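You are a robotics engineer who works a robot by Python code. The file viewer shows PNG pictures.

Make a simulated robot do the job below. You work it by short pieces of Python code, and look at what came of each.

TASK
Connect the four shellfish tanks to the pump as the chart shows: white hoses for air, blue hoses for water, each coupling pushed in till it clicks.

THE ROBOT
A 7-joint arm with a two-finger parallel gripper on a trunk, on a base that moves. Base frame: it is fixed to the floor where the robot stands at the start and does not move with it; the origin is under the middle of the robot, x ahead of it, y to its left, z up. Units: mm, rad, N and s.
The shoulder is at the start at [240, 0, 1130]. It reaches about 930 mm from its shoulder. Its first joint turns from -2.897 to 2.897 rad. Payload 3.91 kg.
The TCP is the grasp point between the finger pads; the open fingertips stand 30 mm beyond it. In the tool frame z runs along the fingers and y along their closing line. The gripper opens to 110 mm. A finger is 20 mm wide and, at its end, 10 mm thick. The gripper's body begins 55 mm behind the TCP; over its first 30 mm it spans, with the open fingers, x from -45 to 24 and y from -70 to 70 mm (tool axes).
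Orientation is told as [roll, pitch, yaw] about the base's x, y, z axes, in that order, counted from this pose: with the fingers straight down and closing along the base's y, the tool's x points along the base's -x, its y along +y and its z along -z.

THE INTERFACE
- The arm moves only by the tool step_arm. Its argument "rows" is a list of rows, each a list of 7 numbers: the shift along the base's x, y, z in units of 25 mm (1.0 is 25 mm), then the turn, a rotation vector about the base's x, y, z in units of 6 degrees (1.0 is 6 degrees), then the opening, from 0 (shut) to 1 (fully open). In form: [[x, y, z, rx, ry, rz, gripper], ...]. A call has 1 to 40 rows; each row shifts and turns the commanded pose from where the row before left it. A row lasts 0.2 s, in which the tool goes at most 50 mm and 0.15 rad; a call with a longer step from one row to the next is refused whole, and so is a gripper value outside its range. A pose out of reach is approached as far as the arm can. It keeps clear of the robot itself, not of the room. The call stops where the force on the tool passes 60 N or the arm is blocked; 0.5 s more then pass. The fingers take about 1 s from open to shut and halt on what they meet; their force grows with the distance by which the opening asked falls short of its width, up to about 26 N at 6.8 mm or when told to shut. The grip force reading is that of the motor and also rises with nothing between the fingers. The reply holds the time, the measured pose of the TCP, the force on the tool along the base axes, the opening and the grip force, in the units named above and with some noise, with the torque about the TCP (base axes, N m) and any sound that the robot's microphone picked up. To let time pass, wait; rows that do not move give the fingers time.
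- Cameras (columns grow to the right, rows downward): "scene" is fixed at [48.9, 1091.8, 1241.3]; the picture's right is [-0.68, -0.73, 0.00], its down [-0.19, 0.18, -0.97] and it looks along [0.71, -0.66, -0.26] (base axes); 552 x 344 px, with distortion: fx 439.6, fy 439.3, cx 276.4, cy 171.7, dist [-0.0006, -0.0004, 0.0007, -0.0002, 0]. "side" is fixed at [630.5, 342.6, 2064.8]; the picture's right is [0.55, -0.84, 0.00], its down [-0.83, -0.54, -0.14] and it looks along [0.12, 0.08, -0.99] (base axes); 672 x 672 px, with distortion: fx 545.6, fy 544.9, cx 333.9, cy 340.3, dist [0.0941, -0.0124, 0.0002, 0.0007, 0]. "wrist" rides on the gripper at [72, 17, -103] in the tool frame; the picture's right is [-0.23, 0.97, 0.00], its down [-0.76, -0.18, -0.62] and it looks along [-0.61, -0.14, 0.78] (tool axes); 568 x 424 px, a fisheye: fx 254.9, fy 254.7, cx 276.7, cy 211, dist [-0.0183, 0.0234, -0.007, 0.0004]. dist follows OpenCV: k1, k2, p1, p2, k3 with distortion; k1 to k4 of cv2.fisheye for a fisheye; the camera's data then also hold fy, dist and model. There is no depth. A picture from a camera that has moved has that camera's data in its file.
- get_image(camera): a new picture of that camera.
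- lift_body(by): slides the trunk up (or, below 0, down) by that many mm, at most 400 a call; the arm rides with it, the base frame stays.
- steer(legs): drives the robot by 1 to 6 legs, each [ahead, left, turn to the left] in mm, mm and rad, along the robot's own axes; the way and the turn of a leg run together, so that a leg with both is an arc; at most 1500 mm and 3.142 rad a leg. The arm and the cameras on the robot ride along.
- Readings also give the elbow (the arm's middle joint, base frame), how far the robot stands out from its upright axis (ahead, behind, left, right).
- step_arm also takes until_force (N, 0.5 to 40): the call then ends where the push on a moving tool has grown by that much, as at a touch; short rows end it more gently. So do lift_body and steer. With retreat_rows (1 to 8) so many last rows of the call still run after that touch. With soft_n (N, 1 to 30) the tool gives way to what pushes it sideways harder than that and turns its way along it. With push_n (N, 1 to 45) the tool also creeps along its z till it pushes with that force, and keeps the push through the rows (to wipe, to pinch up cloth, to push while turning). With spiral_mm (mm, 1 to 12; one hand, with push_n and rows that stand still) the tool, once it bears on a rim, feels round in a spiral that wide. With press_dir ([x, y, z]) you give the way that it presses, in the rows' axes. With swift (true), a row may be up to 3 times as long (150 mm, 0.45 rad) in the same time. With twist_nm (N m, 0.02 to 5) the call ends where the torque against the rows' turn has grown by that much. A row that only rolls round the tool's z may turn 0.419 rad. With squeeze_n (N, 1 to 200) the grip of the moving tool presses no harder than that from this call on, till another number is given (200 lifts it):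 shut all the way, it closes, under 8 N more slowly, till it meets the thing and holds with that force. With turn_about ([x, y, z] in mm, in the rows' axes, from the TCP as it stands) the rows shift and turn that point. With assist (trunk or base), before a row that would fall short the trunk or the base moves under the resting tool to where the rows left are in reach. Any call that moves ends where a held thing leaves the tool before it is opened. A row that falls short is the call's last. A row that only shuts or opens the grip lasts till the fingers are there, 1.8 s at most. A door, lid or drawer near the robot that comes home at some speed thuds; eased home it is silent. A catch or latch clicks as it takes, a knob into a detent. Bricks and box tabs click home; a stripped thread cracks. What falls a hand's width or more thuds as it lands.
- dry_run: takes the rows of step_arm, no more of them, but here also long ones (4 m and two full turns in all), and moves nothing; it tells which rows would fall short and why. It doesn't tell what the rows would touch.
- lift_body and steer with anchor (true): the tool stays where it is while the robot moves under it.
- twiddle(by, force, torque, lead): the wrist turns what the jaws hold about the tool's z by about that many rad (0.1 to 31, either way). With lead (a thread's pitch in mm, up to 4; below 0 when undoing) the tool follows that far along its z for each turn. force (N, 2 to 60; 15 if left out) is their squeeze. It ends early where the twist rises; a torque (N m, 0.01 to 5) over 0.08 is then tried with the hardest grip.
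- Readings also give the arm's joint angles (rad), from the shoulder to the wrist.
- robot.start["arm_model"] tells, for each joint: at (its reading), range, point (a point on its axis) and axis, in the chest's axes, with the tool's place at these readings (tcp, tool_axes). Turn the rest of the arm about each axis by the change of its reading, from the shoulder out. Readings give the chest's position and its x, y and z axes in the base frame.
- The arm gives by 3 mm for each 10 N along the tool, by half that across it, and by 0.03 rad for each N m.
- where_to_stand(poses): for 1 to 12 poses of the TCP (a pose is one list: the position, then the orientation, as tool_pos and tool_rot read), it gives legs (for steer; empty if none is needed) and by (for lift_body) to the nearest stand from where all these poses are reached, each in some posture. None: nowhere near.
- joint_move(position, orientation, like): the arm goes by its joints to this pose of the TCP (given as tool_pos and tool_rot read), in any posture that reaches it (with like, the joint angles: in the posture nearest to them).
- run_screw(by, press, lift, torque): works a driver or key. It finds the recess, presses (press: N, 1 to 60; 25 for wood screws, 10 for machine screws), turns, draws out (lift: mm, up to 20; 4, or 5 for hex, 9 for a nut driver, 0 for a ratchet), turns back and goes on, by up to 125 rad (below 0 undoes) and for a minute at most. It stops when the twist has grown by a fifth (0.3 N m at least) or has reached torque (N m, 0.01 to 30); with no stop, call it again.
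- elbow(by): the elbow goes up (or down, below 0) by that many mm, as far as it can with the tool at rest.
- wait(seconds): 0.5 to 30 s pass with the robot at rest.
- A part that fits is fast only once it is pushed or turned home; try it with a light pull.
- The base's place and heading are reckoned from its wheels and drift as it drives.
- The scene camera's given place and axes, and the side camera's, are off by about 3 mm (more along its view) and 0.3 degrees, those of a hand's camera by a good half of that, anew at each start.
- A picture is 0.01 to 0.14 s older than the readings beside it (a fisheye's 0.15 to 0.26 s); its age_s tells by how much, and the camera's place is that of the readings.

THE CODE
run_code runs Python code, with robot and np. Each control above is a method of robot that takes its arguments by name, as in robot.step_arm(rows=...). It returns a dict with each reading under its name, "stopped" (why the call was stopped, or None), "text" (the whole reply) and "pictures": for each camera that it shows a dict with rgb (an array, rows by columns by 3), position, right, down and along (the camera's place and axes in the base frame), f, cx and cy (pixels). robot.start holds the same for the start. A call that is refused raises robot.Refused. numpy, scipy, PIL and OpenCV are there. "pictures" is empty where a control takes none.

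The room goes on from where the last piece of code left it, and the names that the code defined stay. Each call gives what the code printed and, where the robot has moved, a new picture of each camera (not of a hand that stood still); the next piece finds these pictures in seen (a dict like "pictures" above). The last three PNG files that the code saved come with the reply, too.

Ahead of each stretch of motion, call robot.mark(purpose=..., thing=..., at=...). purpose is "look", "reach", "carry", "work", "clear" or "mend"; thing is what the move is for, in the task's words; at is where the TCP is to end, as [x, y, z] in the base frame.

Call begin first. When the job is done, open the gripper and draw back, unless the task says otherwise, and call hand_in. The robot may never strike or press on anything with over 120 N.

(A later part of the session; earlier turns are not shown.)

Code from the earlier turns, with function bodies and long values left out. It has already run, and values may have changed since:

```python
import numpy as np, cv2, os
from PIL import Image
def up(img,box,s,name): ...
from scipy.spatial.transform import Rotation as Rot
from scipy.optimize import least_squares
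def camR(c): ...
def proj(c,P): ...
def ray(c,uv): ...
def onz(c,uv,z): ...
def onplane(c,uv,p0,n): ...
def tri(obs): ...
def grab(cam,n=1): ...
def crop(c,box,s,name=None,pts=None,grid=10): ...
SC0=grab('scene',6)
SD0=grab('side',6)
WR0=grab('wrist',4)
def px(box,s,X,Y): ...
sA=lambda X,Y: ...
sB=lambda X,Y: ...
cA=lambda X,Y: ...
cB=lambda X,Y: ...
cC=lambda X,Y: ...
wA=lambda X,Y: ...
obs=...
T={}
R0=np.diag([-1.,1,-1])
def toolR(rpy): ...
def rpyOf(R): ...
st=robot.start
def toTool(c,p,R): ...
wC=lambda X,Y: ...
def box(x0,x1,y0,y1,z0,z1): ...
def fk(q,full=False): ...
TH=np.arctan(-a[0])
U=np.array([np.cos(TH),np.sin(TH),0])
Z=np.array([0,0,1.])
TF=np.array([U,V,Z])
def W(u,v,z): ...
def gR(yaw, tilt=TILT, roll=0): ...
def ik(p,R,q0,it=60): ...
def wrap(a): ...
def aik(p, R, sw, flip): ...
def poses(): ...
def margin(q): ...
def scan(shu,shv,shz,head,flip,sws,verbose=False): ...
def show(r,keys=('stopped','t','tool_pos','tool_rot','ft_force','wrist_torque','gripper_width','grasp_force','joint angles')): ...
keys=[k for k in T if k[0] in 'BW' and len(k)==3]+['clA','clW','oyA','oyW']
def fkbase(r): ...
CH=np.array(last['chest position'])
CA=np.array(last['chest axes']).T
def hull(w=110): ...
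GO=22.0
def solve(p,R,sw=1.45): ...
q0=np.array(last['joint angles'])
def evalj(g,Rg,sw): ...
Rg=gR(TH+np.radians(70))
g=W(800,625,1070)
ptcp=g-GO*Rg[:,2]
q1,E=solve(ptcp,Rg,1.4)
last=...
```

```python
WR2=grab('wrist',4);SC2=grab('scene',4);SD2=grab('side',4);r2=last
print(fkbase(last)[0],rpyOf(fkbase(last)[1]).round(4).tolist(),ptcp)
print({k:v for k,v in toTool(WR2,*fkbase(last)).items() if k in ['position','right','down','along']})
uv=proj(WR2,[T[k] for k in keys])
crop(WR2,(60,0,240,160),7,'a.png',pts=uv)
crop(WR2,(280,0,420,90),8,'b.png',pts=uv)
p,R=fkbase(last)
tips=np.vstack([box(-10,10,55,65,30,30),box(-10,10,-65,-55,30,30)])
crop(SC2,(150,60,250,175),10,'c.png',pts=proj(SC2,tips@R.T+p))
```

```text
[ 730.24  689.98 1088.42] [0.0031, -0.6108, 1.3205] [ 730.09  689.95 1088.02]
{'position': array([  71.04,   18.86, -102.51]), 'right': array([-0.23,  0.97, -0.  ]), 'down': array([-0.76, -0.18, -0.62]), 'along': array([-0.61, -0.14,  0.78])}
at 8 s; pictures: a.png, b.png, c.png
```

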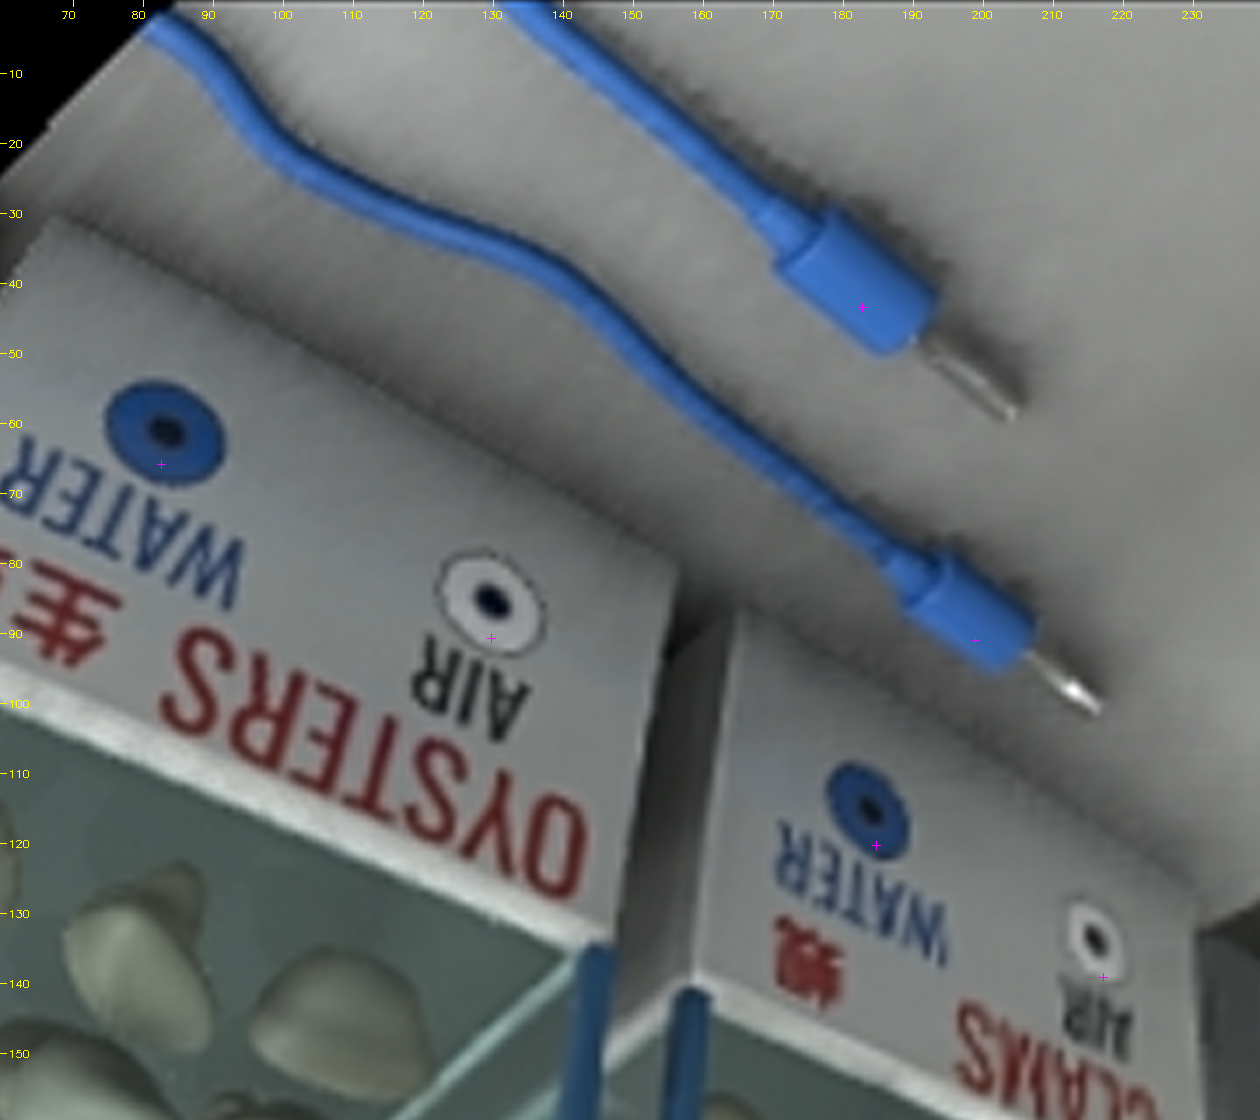

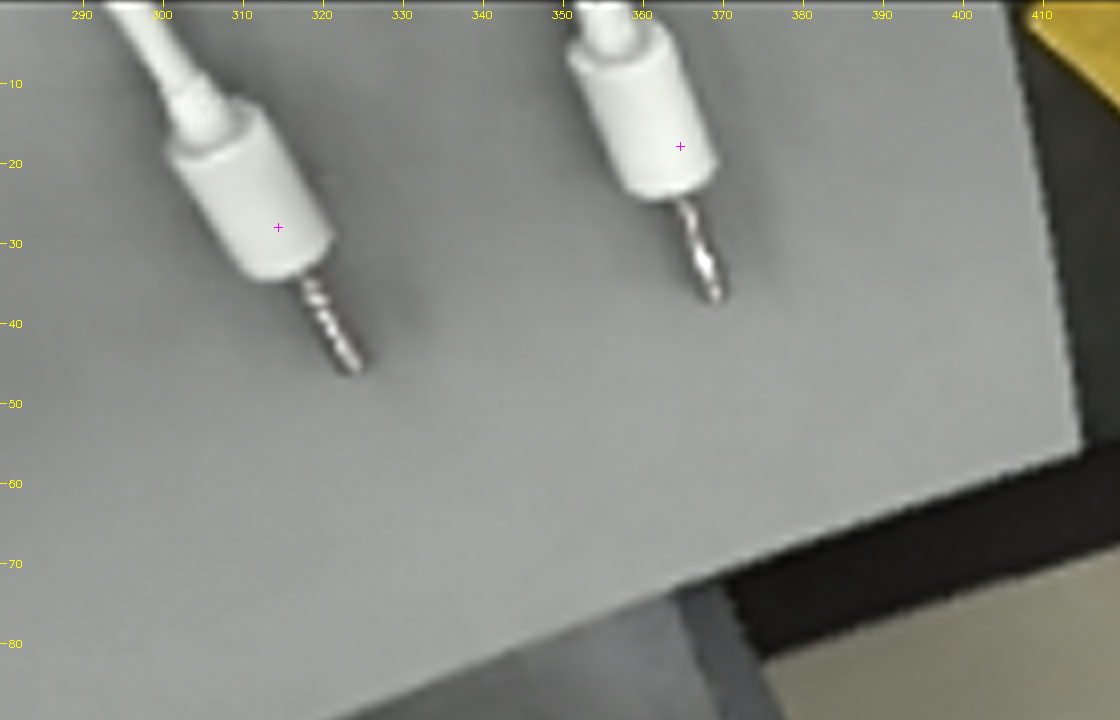

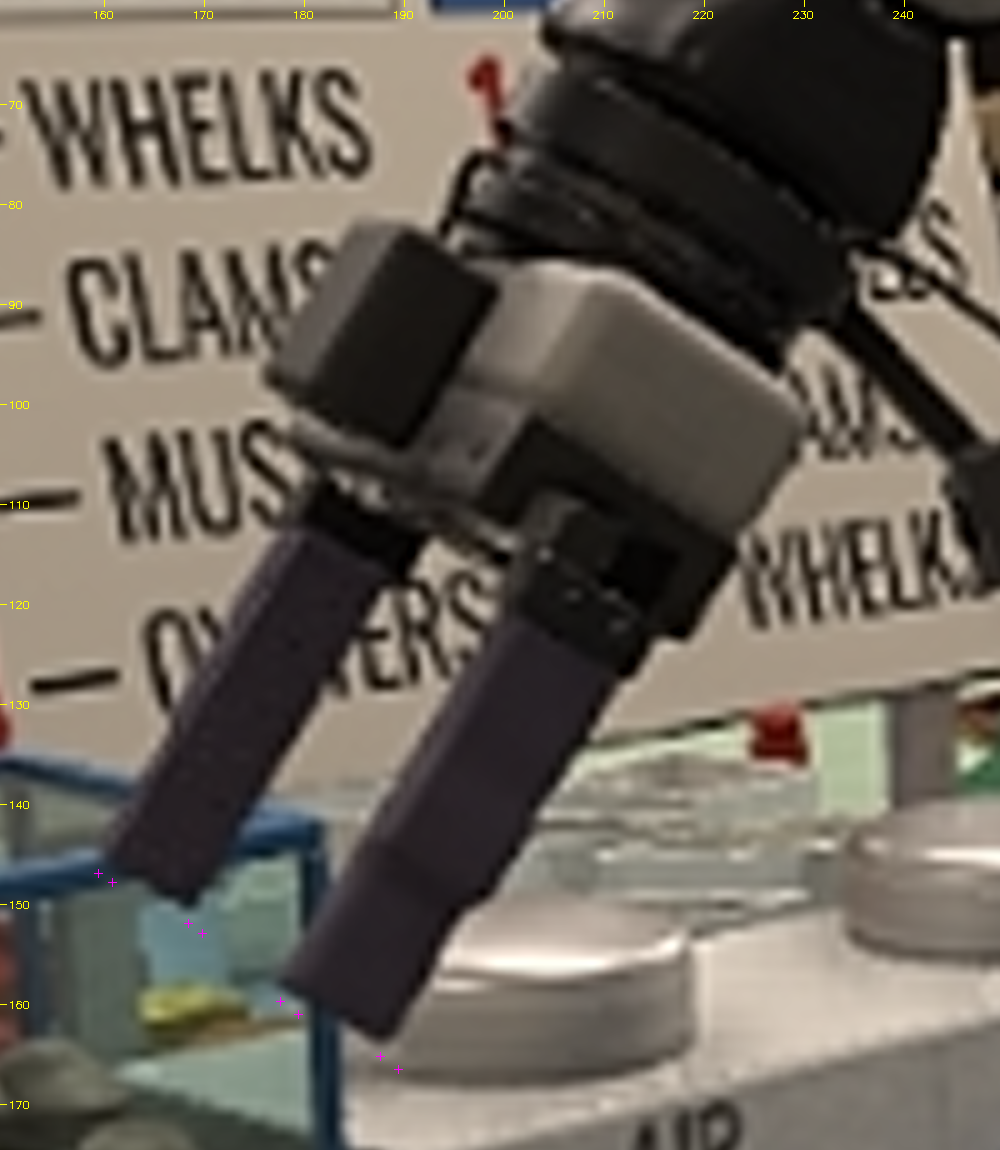

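```python
CHs=[np.array(last['chest position']),np.array([204.4,307.5,1130.5])]
CH=np.mean(CHs,0);CA=Rot.from_euler('z',0.00025).as_matrix()
def tpose(r,fixed=True):
    p,R=fk(np.array(r['joint angles']))
    if fixed: return CA@p+CH,CA@R
    return fkbase(r)
MNT=toTool(WR2,*fkbase(r2));MNT_R=camR(MNT);MNT_P=np.array([72.3,18,-103.3])
VIEWS={'W0':dict(kind='wrist',pose=fkbase(st),pre=True),
       'W1':dict(kind='wrist',pose=(CA@fk(np.array([1.491,1.719,-0.923,2.224,-1.025,1.965,-2.246]))[0]+CH,CA@fk(np.array([1.491,1.719,-0.923,2.224,-1.025,1.965,-2.246]))[1])),
       'W2':dict(kind='wrist',pose=tpose(r2))}
OB=[]  # (view, point, uv, sigma)
for k,o in obs.items():
    if k in('oy_tr','W3Ltip','W1Ltip','bush','mu_tr','wh_bl'): continue
    for c,uv in o: OB.append(('side' if c is SD0 else 'scene' if c is SC0 else 'W0',k,uv,0.4))
for k,XY in {'A3':(269,500),'A4':(336,480),'P1':(430,452),'P2':(489,433),'P3':(546,415)}.items(): OB.append(('scene',k,cB(*XY),0.3))
for k,XY in {'A3':(1121,564),'A4':(1082,579),'P1':(1021,603),'P2':(978,618),'oyW':(1251,507),'oyA':(1301,485)}.items(): OB.append(('W0',k,wA(*XY),0.4))
a1=lambda X,Y:px((400,50),7,X,Y);b1=lambda X,Y:px((140,130),7,X,Y)
for k,XY in {'W4L':(781,199),'W2L':(799,373),'W1L':(919,441),'B4L':(692,552),'B3L':(307,758),'B2L':(725,822),'B1L':(832,882),'clA':(973,958),'clW':(868,997),'oyA':(704,1059),'oyW':(563,1108)}.items(): OB.append(('W1',k,a1(*XY),0.4))
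for k,XY in {'W4R':(178,278),'W3R':(520,230),'W1R':(571,426),'B2R':(511,746),'B1R':(779,804)}.items(): OB.append(('W1',k,b1(*XY),0.4))
a2=lambda X,Y:px((60,0),7,X,Y);b2=lambda X,Y:px((280,0),8,X,Y)
for k,XY in {'oyW':(166,432),'oyA':(491,602),'clW':(869,810),'clA':(1095,941),'B2L':(856,284),'B1L':(969,613)}.items(): OB.append(('W2',k,a2(*XY),0.3))
for k,XY in {'W1L':(250,190),'W3L':(643,110)}.items(): OB.append(('W2',k,b2(*XY),0.4))
# points on the tool: (view, pose name, tool xyz, uv, sigma)
c2=lambda X,Y:px((150,60),10,X,Y)
TOB=[('wrist',None,[9,55,30],wC(909,343),1.0),('wrist',None,[-9,55,30],wC(911,403),1.0),('wrist',None,[9,-55,30],wC(464,440),1.0),('wrist',None,[-9,-55,30],wC(490,495),1.0),
     ('scene','W2',[-9,64,30],c2(288,992),0.8),('scene','W2',[9,64,30],c2(386,1042),0.8),('scene','W2',[9,-55,30],c2(190,907),0.8),('scene','W2',[-9,-55,30],c2(108,865),0.8)]
SOCK=['clA','clW','oyA','oyW','A1','A2','A3','A4','P1','P2','P3','P4','whA','whW','muA','muW']
INIT=dict(T)
for k,v in {'A3':368,'A4':329,'P1':270,'P2':231,'P3':193}.items(): INIT[k]=W(964,v,897)
def mkcam(base,pos,Rm):
    d={k:base[k] for k in('f','fy','cx','cy','dist','model')};d['position']=pos;d['right'],d['down'],d['along']=Rm;return d
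def rv(x): return Rot.from_rotvec(x).as_matrix()
def BA(verbose=True):
    global CAL,PT
    names=sorted({o[1] for o in OB});vn=list(VIEWS)
    def unpack(x):
        c={'sc':x[0:6],'sd':x[6:12],'mt':x[12:18],'dr':x[18:21],'ln':x[21:25]}
        c['v']={n:x[25+6*i:31+6*i] for i,n in enumerate(vn)}
        P=x[25+6*len(vn):].reshape(-1,3);return c,{n:P[i] for i,n in enumerate(names)}
    def cams(c):
        Rd=rv([0,0,c['dr'][2]*1e-3]);piv=np.array([65,312,0.]);td=piv-Rd@piv+np.r_[c['dr'][:2],0]
        out={};poses={}
        for n,b,e in(('scene',SC0,c['sc']),('side',SD0,c['sd'])):
            out[n]=mkcam(b,Rd@(b['position']+e[:3])+td,camR(b)@rv(e[3:]*1e-3).T@Rd.T)
        mp=MNT_P+c['mt'][:3];mR=MNT_R@rv(c['mt'][3:]*1e-3).T
        out['wrist']=mkcam(WR0,mp,mR)
        for n in vn:
            p,R=VIEWS[n]['pose'];e=c['v'][n];p=p+e[:3];R=rv(e[3:]*1e-3)@R
            if VIEWS[n].get('pre'): p=Rd@p+td;R=Rd@R
            poses[n]=(p,R);out[n]=mkcam(WR0,p+R@mp,mR@R.T)
        return out,poses
    byv={}
    for o in OB: byv.setdefault(o[0],[]).append(o)
    def res(x,det=False):
        c,P=unpack(x);C,poses=cams(c);r=[];D=[]
        for v,os_ in byv.items():
            e=proj(C[v],[P[o[1]] for o in os_])-np.array([o[2] for o in os_])
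            r.append((e/np.array([o[3] for o in os_])[:,None]).ravel())
            if det: D+=[(v,o[1],ee) for o,ee in zip(os_,e)]
        for v,pn,X,uv,s in TOB:
            X=np.array(X,float)
            if pn: X=poses[pn][0]+poses[pn][1]@X
            e=proj(C[v],X)[0]-uv;r.append(e/s)
            if det: D.append((v,'tool',e))
        r+=[c['sc']/[3,3,3,4,4,4],c['sd']/[3,3,4,4,4,4],c['mt']/[2,2,2,3,3,3],c['dr']/[8,8,8]]
        r+=[c['v'][n]/[.5,.5,.5,1.2,1.2,1.2] for n in vn]
        th=TH+c['ln'][0]*1e-3;u=np.array([np.cos(th),np.sin(th),0])
        r.append(np.array([[(P[k]@u-964-c['ln'][1])/.2,(P[k][2]-895-c['ln'][2])/.2] for k in SOCK]).ravel())
        r.append(np.array([(P[k][2]-863-c['ln'][3])/.3 for k in names if len(k)==3 and k[0] in'BW' and k[2] in'LR']))
        if det: return D
        return np.concatenate(r)
    x0=np.r_[np.zeros(25+6*len(vn)),np.ravel([INIT[n] for n in names])]
    s=least_squares(res,x0,loss='soft_l1',f_scale=1.5)
    c,P=unpack(s.x);C,poses=cams(c);CAL=dict(c=c,C=C);PT=P
    INIT.update(P)
    if verbose:
        print('cost',s.cost,len(s.fun));print({k:v for k,v in c.items()})
        for v,k,e in res(s.x,True):
            if np.abs(e).max()>0.8: print('  res',v,k,e)
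        cov=np.linalg.pinv(s.jac.T@s.jac);print('sd line',np.sqrt(np.diag(cov))[21:25],'sd mount',np.sqrt(np.diag(cov))[12:18])
    return c,P
c,P=BA()
for k in P: print(k,TF@P[k])
```

```text
cost 41.525137413938786 305
{'sc': array([ 0.22,  4.87, -1.8 ,  0.31,  2.71, -0.58]), 'sd': array([ 0.21,  1.2 , -3.14, -1.78,  0.02, -0.86]), 'mt': array([-0.08,  0.15, -1.34, -1.82, -5.08, -1.42]), 'dr': array([-0.06, -6.02,  2.36]), 'ln': array([ 1.93,  1.82, -4.31, -2.77]), 'v': {'W0': array([-0.01, -0.15,  0.11,  0.05, -0.45,  0.55]), 'W1': array([ 0.05,  0.35, -0.27,  0.26, -0.75,  0.6 ]), 'W2': array([-0.05, -0.32,  0.25, -0.64,  0.3 , -0.62])}}
  res scene W2R [-0.91  0.34]
  res wrist tool [-1.69  0.79]
  res wrist tool [-0.88  3.08]
  res wrist tool [ 0.73 -1.25]
  res wrist tool [ 0.98 -1.  ]
  res scene tool [ 0.83 -0.06]
sd line [1.76 1.33 1.04 0.99] sd mount [0.57 0.51 0.66 1.41 2.04 1.52]
A1 [964.98 444.03 890.71]
A2 [965.05 404.64 890.7 ]
A3 [965.11 366.18 890.73]
A4 [965.2  326.62 890.69]
B1L [930.76 686.11 860.27]
B1R [913.06 -28.65 860.16]
B2L [887.17 612.58 860.23]
B2R [ 861.52 -102.67  860.15]
B3L [818.48 419.71 860.14]
B3R [ 819.73 -295.74  860.15]
B4L [778.86 574.5  860.16]
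B4R [ 785.57 -140.43  860.16]
P1 [965.33 267.84 890.66]
P2 [965.39 228.85 890.66]
P3 [965.46 189.95 890.7 ]
P4 [965.53 149.81 890.69]
W1L [754.92 688.6  860.26]
W1R [755.22 -27.32 860.27]
W2L [723.78 618.82 860.27]
W2R [725.92 -96.49 860.35]
W3L [695.06 702.57 860.24]
W3R [695.51 -13.26 860.26]
W4L [668.05 606.2  860.26]
W4R [ 673.34 -110.12  860.35]
clA [964.37 761.84 890.72]
clW [964.44 691.79 890.67]
muA [966.01 -98.4  890.69]
muW [ 966.14 -168.78  890.69]
oyA [964.66 597.47 890.68]
oyW [964.76 527.56 890.64]
oy_br [967.32 489.5  854.33]
pump_tl [966.93 469.72 958.98]
whA [965.68  66.95 890.68]
whW [965.8   -3.71 890.68]
wh_tl [ 968.54  103.9  1042.76]
at 8 s; pictures: none, as the robot has not moved
```

```python
def wcam(pose,img=None):
    m=CAL['C']['wrist'];p,R=pose;c=mkcam(WR0,p+R@m['position'],camR(m)@R.T)
    if img is not None: c['rgb']=img['rgb'];c['flt']=img.get('flt')
    return c
def fcam(name,img):
    c=dict(CAL['C'][name]);c['rgb']=img['rgb'];c['flt']=img.get('flt');return c
c=CAL['C']['W2'];ZC=860.2
f=lambda uv:TF@onz(c,uv,ZC)
print('W1L edges',f(b2(168,160)),f(b2(245,272)),f(b2(258,103)),f(b2(333,235)),'tip',f(b2(357,376)))
print('B2L edges',f(a2(773,268)),f(a2(884,355)),f(a2(833,211)),f(a2(939,298)),'tip',f(a2(1020,418)))
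print('B1L edges',f(a2(900,600)),f(a2(993,674)),f(a2(948,553)),f(a2(1036,630)),'tip',f(a2(1102,712)))
print('ring',[TF@onplane(c,a2(*XY),W(964.7,0,0),U) for XY in [(105,418),(227,445),(155,380),(178,486),(150,428),(185,436)]])
from scipy.spatial.transform import Slerp
from scipy.interpolate import PchipInterpolator, CubicSpline
TILT=np.radians(30);GO=28.3
def gR(yaw,tilt=None,roll=0):
    tilt=TILT if tilt is None else tilt
    return Rot.from_euler('z',yaw).as_matrix()@Rot.from_euler('x',roll).as_matrix()@Rot.from_euler('y',-tilt).as_matrix()@R0
def cur(r=None):
    p,R=tpose(r or last);g=p+GO*R[:,2];e=rpyOf(R)
    return np.r_[TF@g,np.degrees(e[2]-TH),np.degrees(-e[1]),np.degrees(e[0])]
def wp2pose(w):
    R=Rot.from_euler('xyz',[np.radians(w[5]),-np.radians(w[4]),TH+np.radians(w[3])]).as_matrix()@R0
    return W(*w[:3])-GO*R[:,2],R
def plan(wps,open0,vmax=38,wmax=0.14,vend=6,v0=12,acc=9,start=None):
    """wps: [u,v,z,yaw deg (table frame),tilt deg,opening mm]; smooth path of the grip point, as rows"""
    s0=cur() if start is None else start
    K=np.array([np.r_[s0,open0]]+[np.r_[w[:5],0,w[5]] for w in wps],float)
    d=np.maximum(np.linalg.norm(np.diff(K[:,:3],axis=0),axis=1),np.abs(np.diff(K[:,3]))*2.5)+1e-3
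    t=np.r_[0,np.cumsum(d)];F=PchipInterpolator(t,K) 
    tt=np.linspace(0,t[-1],600);X=F(tt);Ps=[wp2pose(x) for x in X]
    P=np.array([p for p,R in Ps]);Rs=Rot.from_matrix(np.array([R for p,R in Ps]))
    ds=np.maximum(np.maximum(np.linalg.norm(np.diff(P,axis=0),axis=1),np.linalg.norm(np.diff(X[:,:3],axis=0),axis=1)),(Rs[1:]*Rs[:-1].inv()).magnitude()*vmax/wmax)+1e-9
    S=np.r_[0,np.cumsum(ds)];sm=(S[1:]+S[:-1])/2
    v=np.minimum(vmax,np.minimum(np.sqrt((v0/2)**2+2*acc*sm),np.sqrt((vend/2)**2+2*acc*0.7*(S[-1]-sm))))
    Tm=np.r_[0,np.cumsum(ds/v)];n=max(1,int(np.ceil(Tm[-1])))
    X=F(np.interp(np.linspace(0,Tm[-1],n+1),Tm,tt));Ps=[wp2pose(x) for x in X];rows=[]
    for i in range(n):
        rows.append([*map(float,(Ps[i+1][0]-Ps[i][0])/25),*map(float,Rot.from_matrix(Ps[i+1][1]@Ps[i][1].T).as_rotvec()/np.radians(6)),float(np.clip(X[i+1,6]/110,0,1))])
    return rows,X
def clear(X):
    """least distance of the hand's hull to the panel plane (below the tank tops) and to the table"""
    du=[];dz=[]
    for x in X:
        p,R=wp2pose(x);H=(hull(max(x[6],16))@R.T+p)@TF.T;low=H[H[:,2]<1060]
        du.append(965.5-low[:,0].max() if len(low) else 999);dz.append(H[:,2].min()-852.3)
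    return round(min(du),1),round(min(dz),1)
OPEN=110.
def brief(r):
    print('stopped',r['stopped'],'| at',cur(r),'| F',r['ft_force'],'M',r['wrist_torque'],'| w',r['gripper_width'],'gf',r['grasp_force'],'| q',r['joint angles'],'ch',r['chest position'])
    for l in r['text'].split('\n'):
        if l.split(':')[0] not in('t','tool_pos','tool_rot','ft_force','wrist_torque','gripper_width','grasp_force','joint angles','elbow','trunk travel left (down, up)','robot x, y, heading','stands out','chest position','chest axes'): print('   >>',l)
def go(wps,purpose,thing,extra=None,kw={},**pk):
    global last,OPEN
    rows,X=plan(wps,OPEN,**pk)
    if extra: rows+=extra
    robot.mark(purpose=purpose,thing=thing,at=[float(a) for a in wp2pose(X[-1])[0]])
    print(len(rows),'rows, clearance',clear(X))
    last=robot.step_arm(rows=rows,**kw);OPEN=rows[-1][6]*110;brief(last);return last
print(cur())
rows,X=plan([[893,681,900,80,30,92]],110);print(len(rows),clear(X));print(robot.dry_run(rows=rows)['text'])
print(clear([[900,681,860.2,80,30,0,92]]))
```

```text
W1L edges [763.03 676.87 860.2 ] [762.47 702.21 860.2 ] [747.18 674.43 860.2 ] [747.57 702.62 860.2 ] tip [755.64 731.36 860.2 ]
B2L edges [894.56 599.97 860.2 ] [895.34 627.55 860.2 ] [879.15 599.26 860.2 ] [879.75 625.39 860.2 ] tip [888.51 655.84 860.2 ]
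B1L edges [938.11 673.54 860.2 ] [940.56 703.33 860.2 ] [922.1 671.3 860.2] [924.97 700.04 860.2 ] tip [932.36 729.16 860.2 ]
ring [array([964.7 , 516.74, 894.03]), array([964.7 , 539.02, 886.67]), array([964.7 , 521.59, 880.74]), array([964.7 , 534.01, 900.42]), array([964.7 , 524.85, 891.42]), array([964.7 , 531.26, 889.36])]
[ 801.33  628.56 1065.13   69.92   34.99    0.18]
10 (np.float64(12.6), np.float64(41.2))
every row is in reach
(np.float64(5.6), np.float64(1.4))
at 8 s; pictures: scene, wrist, side
```

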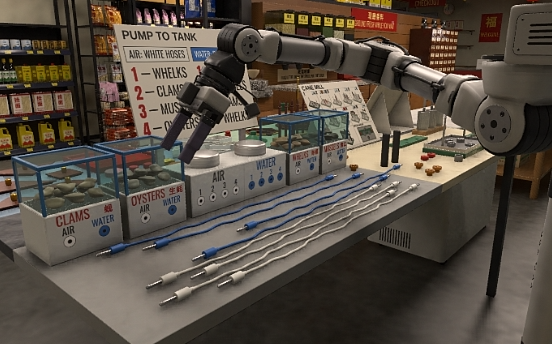

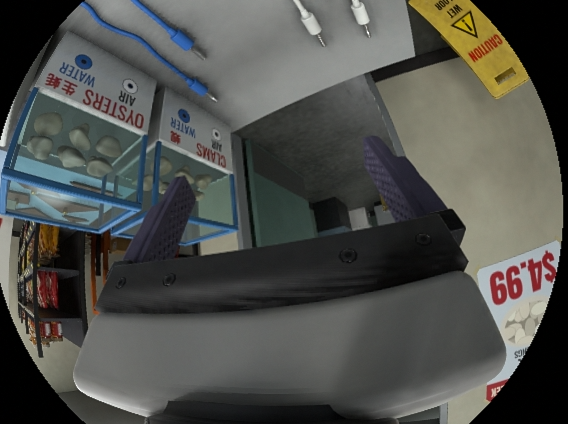

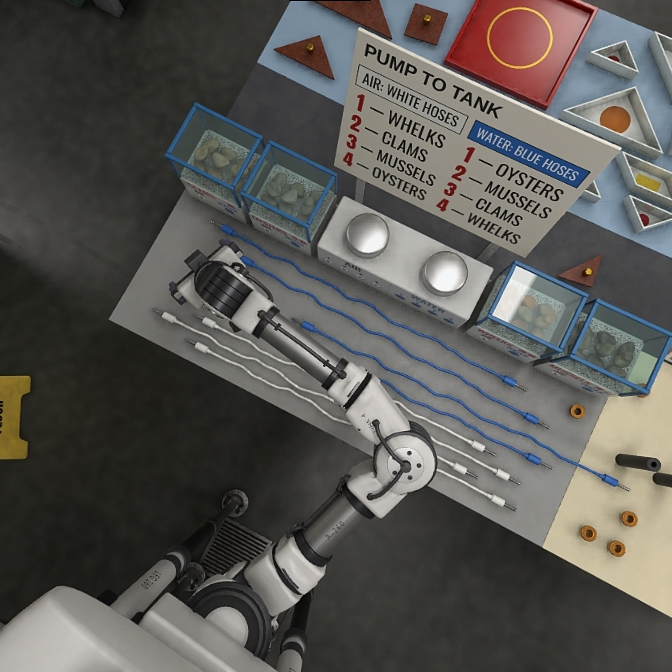

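```python
r=go([[892,686,896,84,30,92]],'reach','blue hose coupling for the clams tank',vend=8)
WR3=grab('wrist',4);SC3=grab('scene',3);r3=last
VIEWS['W3']=dict(kind='wrist',pose=tpose(r3))
c=wcam(tpose(r3),WR3)
crop(c,(20,0,300,260),5,'a.png',pts=proj(c,[PT[k] for k in ['clA','clW','oyA','B1L','B2L']]))
p,R=tpose(r3);c=fcam('scene',SC3)
crop(c,(60,130,220,280),7,'b.png',pts=proj(c,np.vstack([box(-10,10,46,56,30,30),box(-10,10,-56,-46,30,30)])@R.T+p))
```

```text
10 rows, clearance (np.float64(13.0), np.float64(37.2))
stopped None | at [891.09 685.3  895.5   84.07  29.98  -0.09] | F [-0.3, 0.0, -0.3] M [0.01, 0.05, -0.01] | w 91.8 gf 0.1 | q [0.045, 1.52, -1.592, 1.278, 1.717, -1.044, -0.387] ch [204.1, 307.7, 1130.2]
   >> joints allow a turn about the tool's z of: [3.491, -2.618]
at 10 s; pictures: scene, wrist, side, a.png, b.png
```

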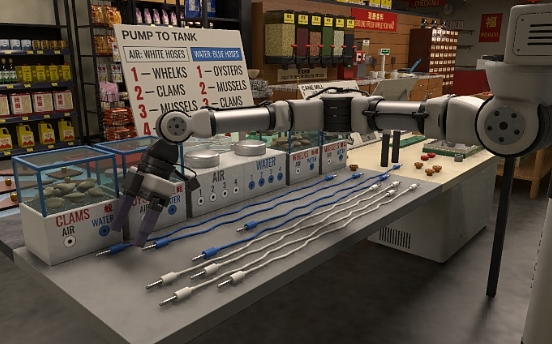

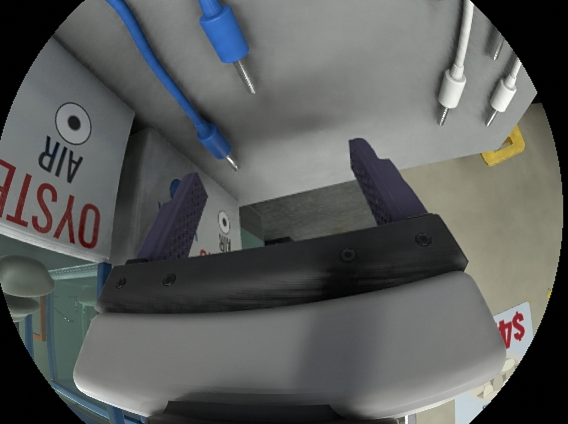

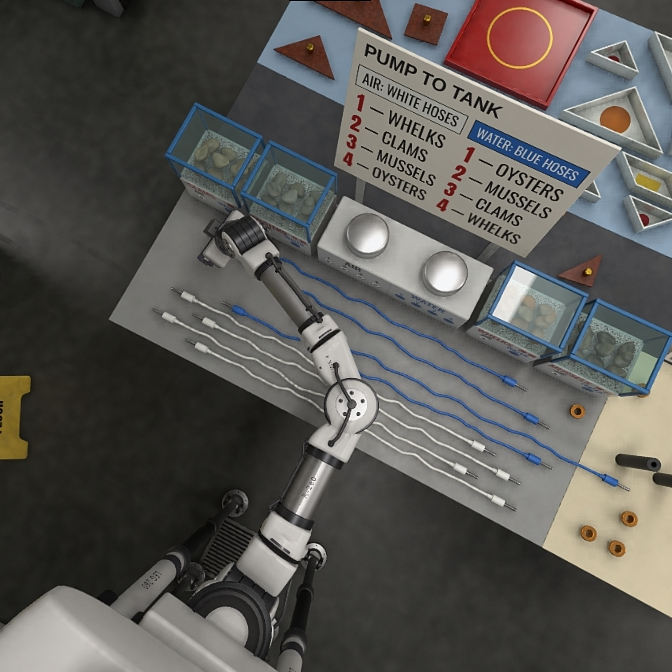

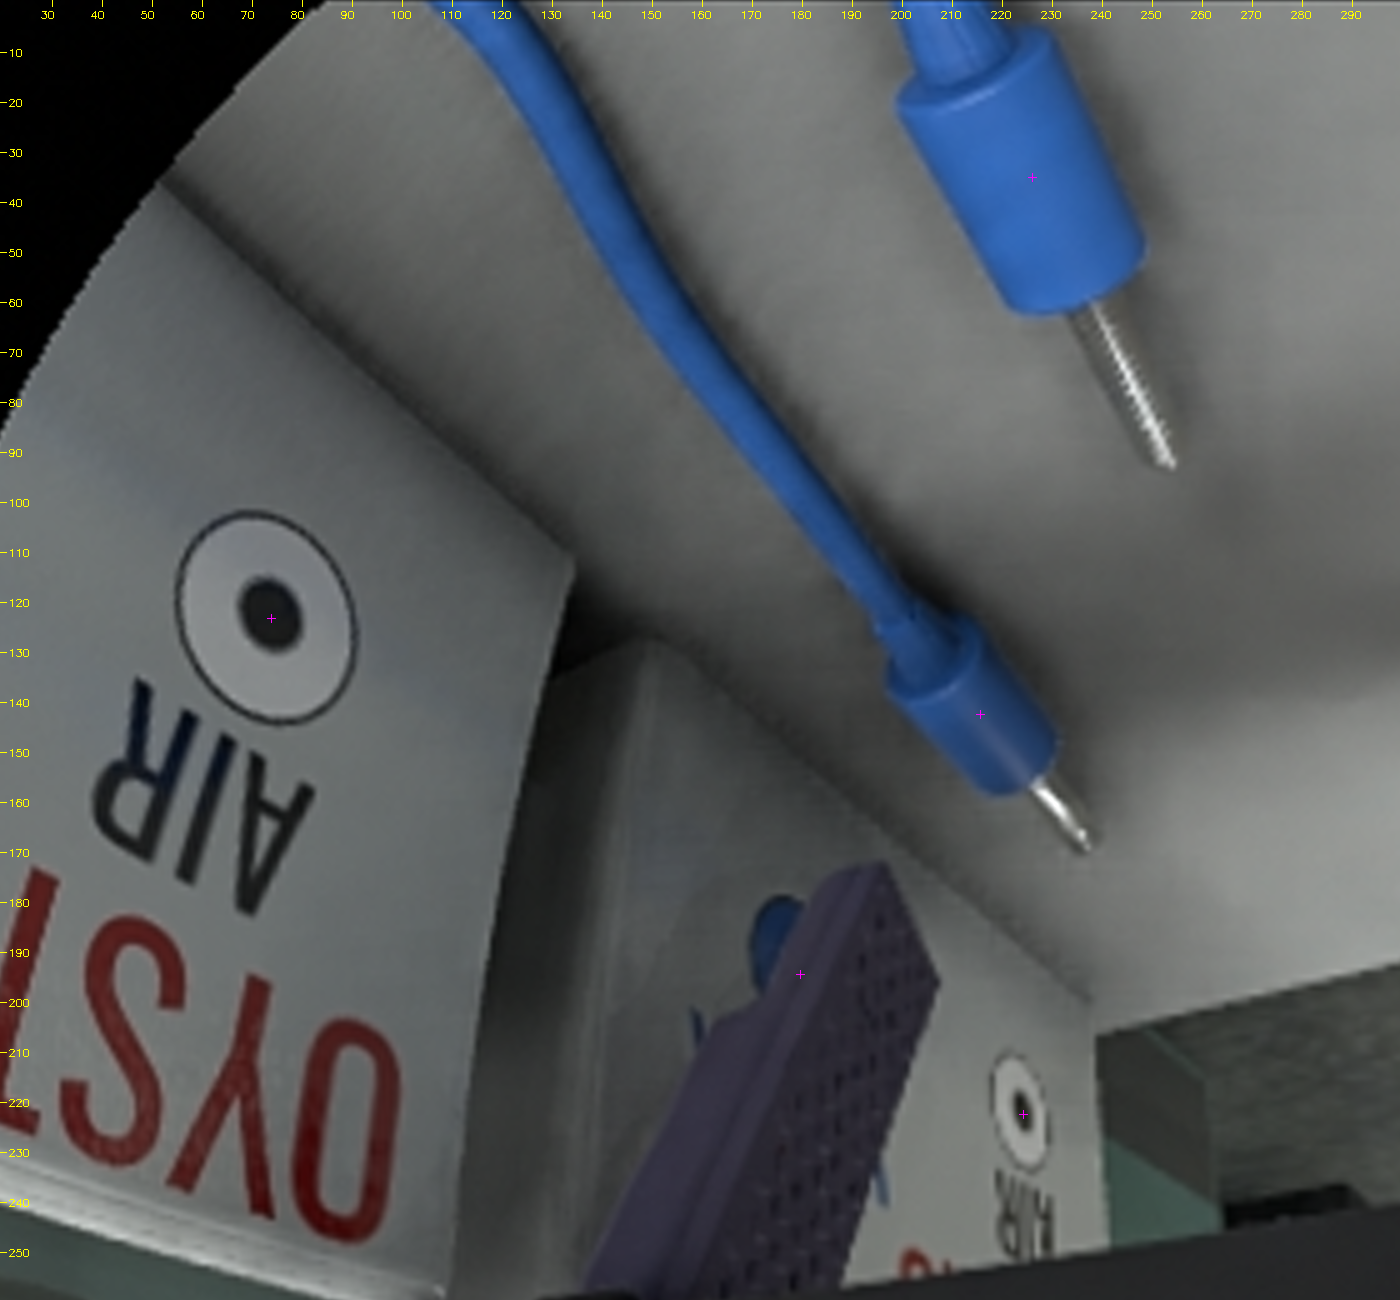

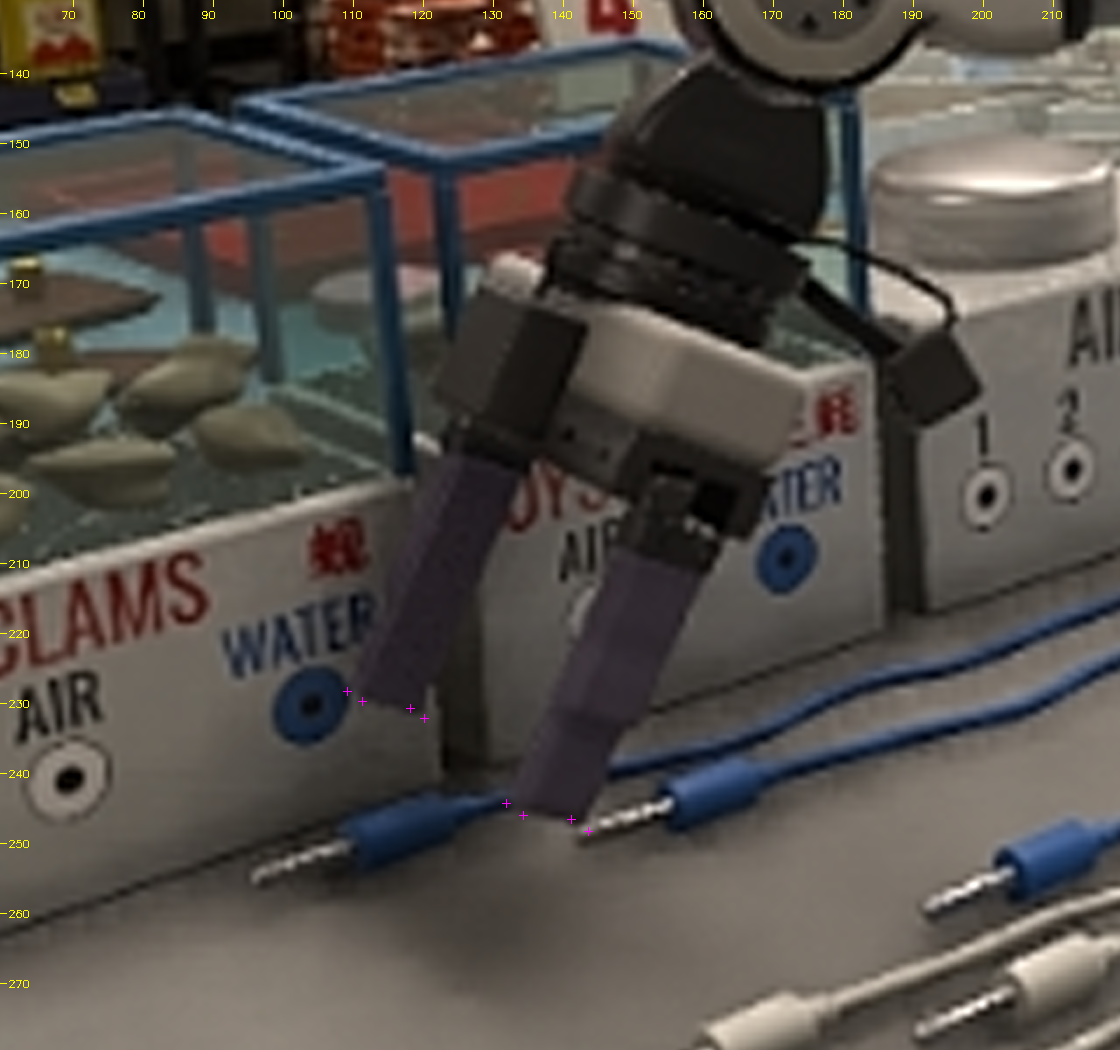

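```python
r=go([[898,689,880,85,30,92],[898.6,689.4,860.4,85,30,92]],'reach','blue hose coupling for the clams tank',kw=dict(until_force=4),vmax=10,vend=4)
WR4=grab('wrist',4);SC4=grab('scene',3);r4=last
c=wcam(tpose(r4),WR4)
crop(c,(100,60,400,280),4.5,'a.png',pts=proj(c,[PT[k] for k in ['clA','clW','oyA','B1L','B2L']]))
crop(fcam('scene',SC4),(80,200,200,290),9,'b.png')
```

```text
5 rows, clearance (np.float64(6.2), np.float64(1.6))
stopped None | at [898.49 689.71 861.24  84.74  30.04   0.  ] | F [-0.5, 0.0, -0.2] M [-0.01, 0.01, -0.02] | w 91.8 gf 0.0 | q [0.014, 1.459, -1.597, 1.208, 1.695, -1.025, -0.449] ch [204.1, 307.7, 1130.2]
   >> joints allow a turn about the tool's z of: [3.491, -2.443]
at 12 s; pictures: scene, wrist, side, a.png, b.png
```

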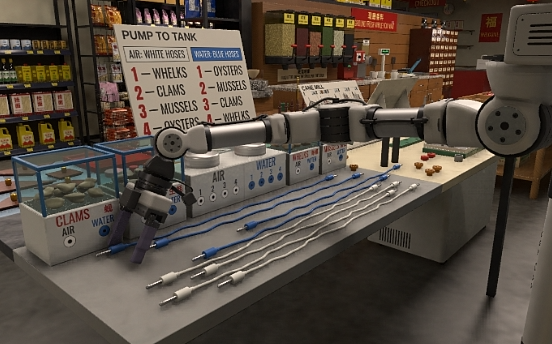

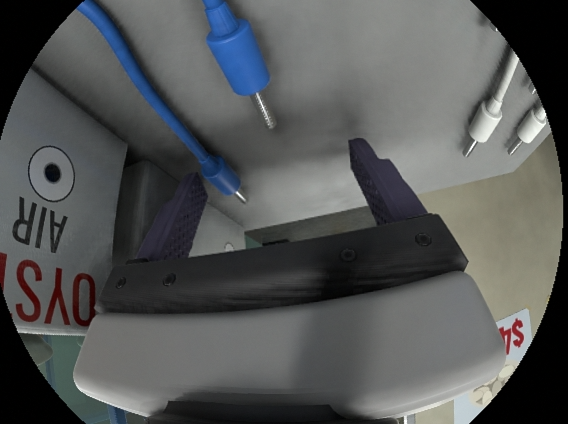

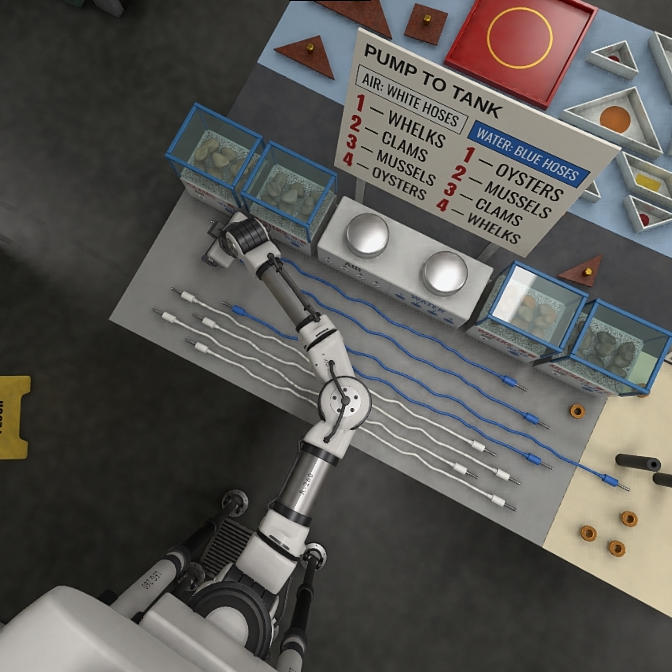

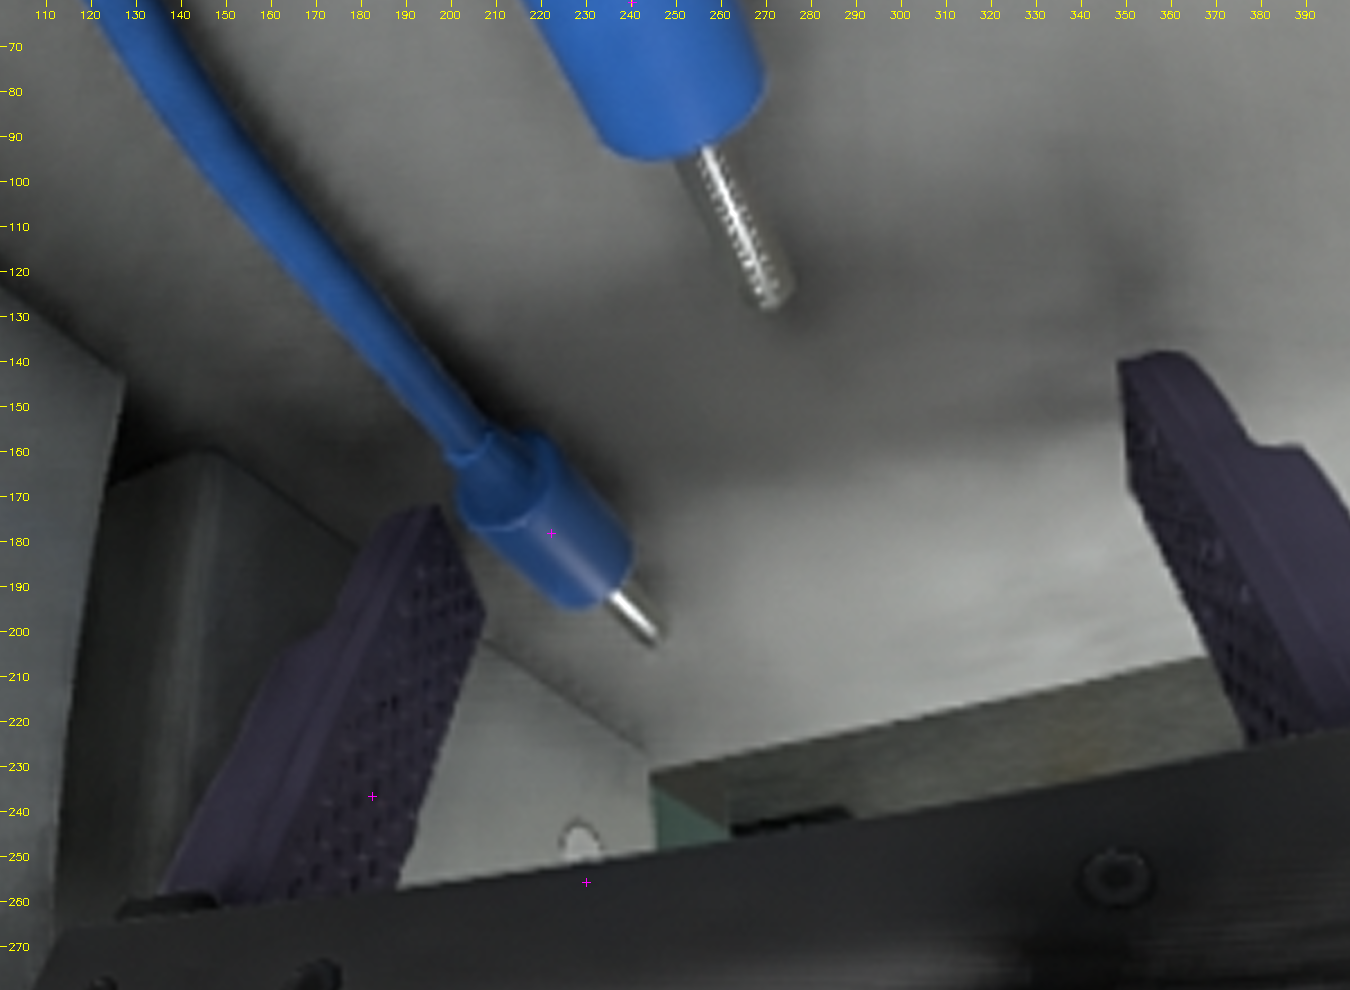

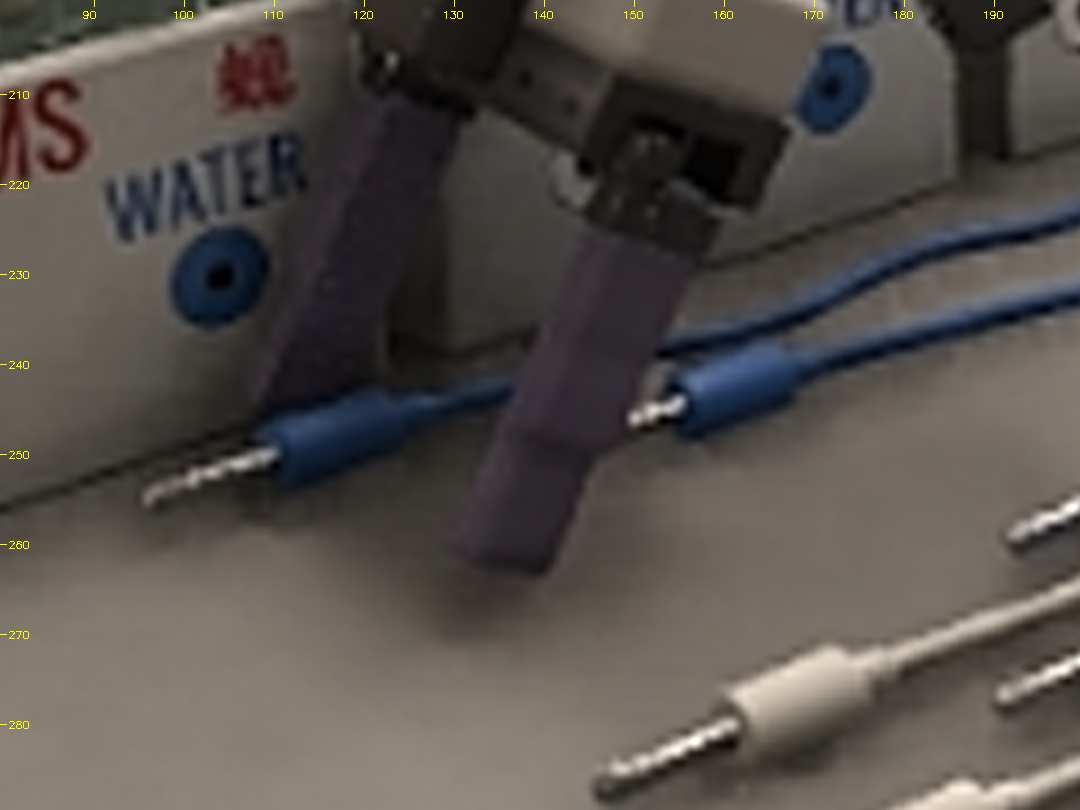

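```python
VIEWS['W4']=dict(kind='wrist',pose=tpose(r4))
a3=lambda X,Y:px((20,0),5,X,Y);a4=lambda X,Y:px((100,60),4.5,X,Y)
def blob(c,uv,r=4,dark=True):
    g=c['rgb'].astype(float).max(2) if c.get('flt') is None else c['flt'].max(2)
    u,v=uv
    for i in range(3):
        x0,y0=int(round(u))-r-1,int(round(v))-r-1
        w=g[y0:y0+2*r+3,x0:x0+2*r+3];yy,xx=np.mgrid[y0:y0+2*r+3,x0:x0+2*r+3]
        m=np.hypot(xx-u,yy-v)<=r
        lo=w[m].min();hi=np.percentile(w[m],75)
        wt=np.clip((hi-0.25*(hi-lo)-w)/(0.5*(hi-lo)),0,1)*m
        u,v=(wt*xx).sum()/wt.sum(),(wt*yy).sum()/wt.sum()
    return (u,v)
OB+=[('W3','oyA',blob(WR3,a3(271,615),11),0.3),('W3','clA',blob(WR3,a3(1022,1110),4),0.4),('W4','oyA',blob(WR4,(51,173),14),0.3)]
print(OB[-3:])
# coupling model fit (silhouette edges) 
def cyl_outline(c,ctr,d,r,s0,s1,n=40):
    d=d/np.linalg.norm(d);a=np.cross(d,Z);a/=np.linalg.norm(a);b=np.cross(a,d)
    t=np.linspace(0,2*np.pi,n,endpoint=False);ring=r*(np.outer(np.cos(t),a)+np.outer(np.sin(t),b))
    return proj(c,ctr+d*s0+ring),proj(c,ctr+d*s1+ring)
def draw_plug(im,c,box_,s,ctr,d,col=(255,255,0)):
    for r_,s0,s1 in((8,-14,14),(3,14,43)):
        for ring in cyl_outline(c,ctr,d,r_,s0,s1):
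            q=((ring-np.array(box_[:2]))*s+(s-1)/2)
            cv2.polylines(im,[np.round(q*16).astype(np.int32)],True,col,1,cv2.LINE_AA,4)
def hd(deg,pitch=0): a=TH+np.radians(deg);b=np.radians(pitch);return np.array([np.cos(a)*np.cos(b),np.sin(a)*np.cos(b),np.sin(b)])
m=CAL['C']['wrist']
for n,(uR,uL),h in [('near',(a4(1119,360),a4(438,506)),45.9),('far',(a4(1128,487),a4(486,612)),45.9),('near',(wC(909,343),wC(464,440)),55),('far',(wC(911,403),wC(490,495)),55)]:
    s=least_squares(lambda x:np.r_[proj(m,[x[0],h+x[2],x[1]])[0]-uR,proj(m,[x[0],-h+x[2],x[1]])[0]-uL],[0,30,0]);print(n,s.x,s.fun)
c=wcam(tpose(r4),WR4);bx=(170,0,310,220);im=crop(c,bx,6)
draw_plug(im,c,bx,6,PT['B2L'],hd(89));draw_plug(im,c,bx,6,PT['B1L'],hd(88));Image.fromarray(im).save('a.png')
c=wcam(tpose(r3),WR3);im=crop(c,bx,6)
draw_plug(im,c,bx,6,PT['B2L'],hd(89));draw_plug(im,c,bx,6,PT['B1L'],hd(88));Image.fromarray(im).save('b.png')
```

```text
[('W3', 'oyA', (np.float64(73.69653734117774), np.float64(122.49713793638206)), 0.3), ('W3', 'clA', (np.float64(224.08699638952098), np.float64(221.80528260007887)), 0.4), ('W4', 'oyA', (np.float64(52.149868037633375), np.float64(172.60805797198336)), 0.3)]
near [10.34 26.96  0.25] [ 0.05  0.31 -0.08 -0.33]
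far [-8.5  27.37 -0.01] [-0.02 -0.09  0.02  0.1 ]
near [ 9.92 27.73  0.48] [ 0.11  0.74 -0.21 -0.79]
far [-7.06 28.19  0.3 ] [ 0.28  1.69 -0.41 -1.81]
at 12 s; pictures: a.png, b.png
```

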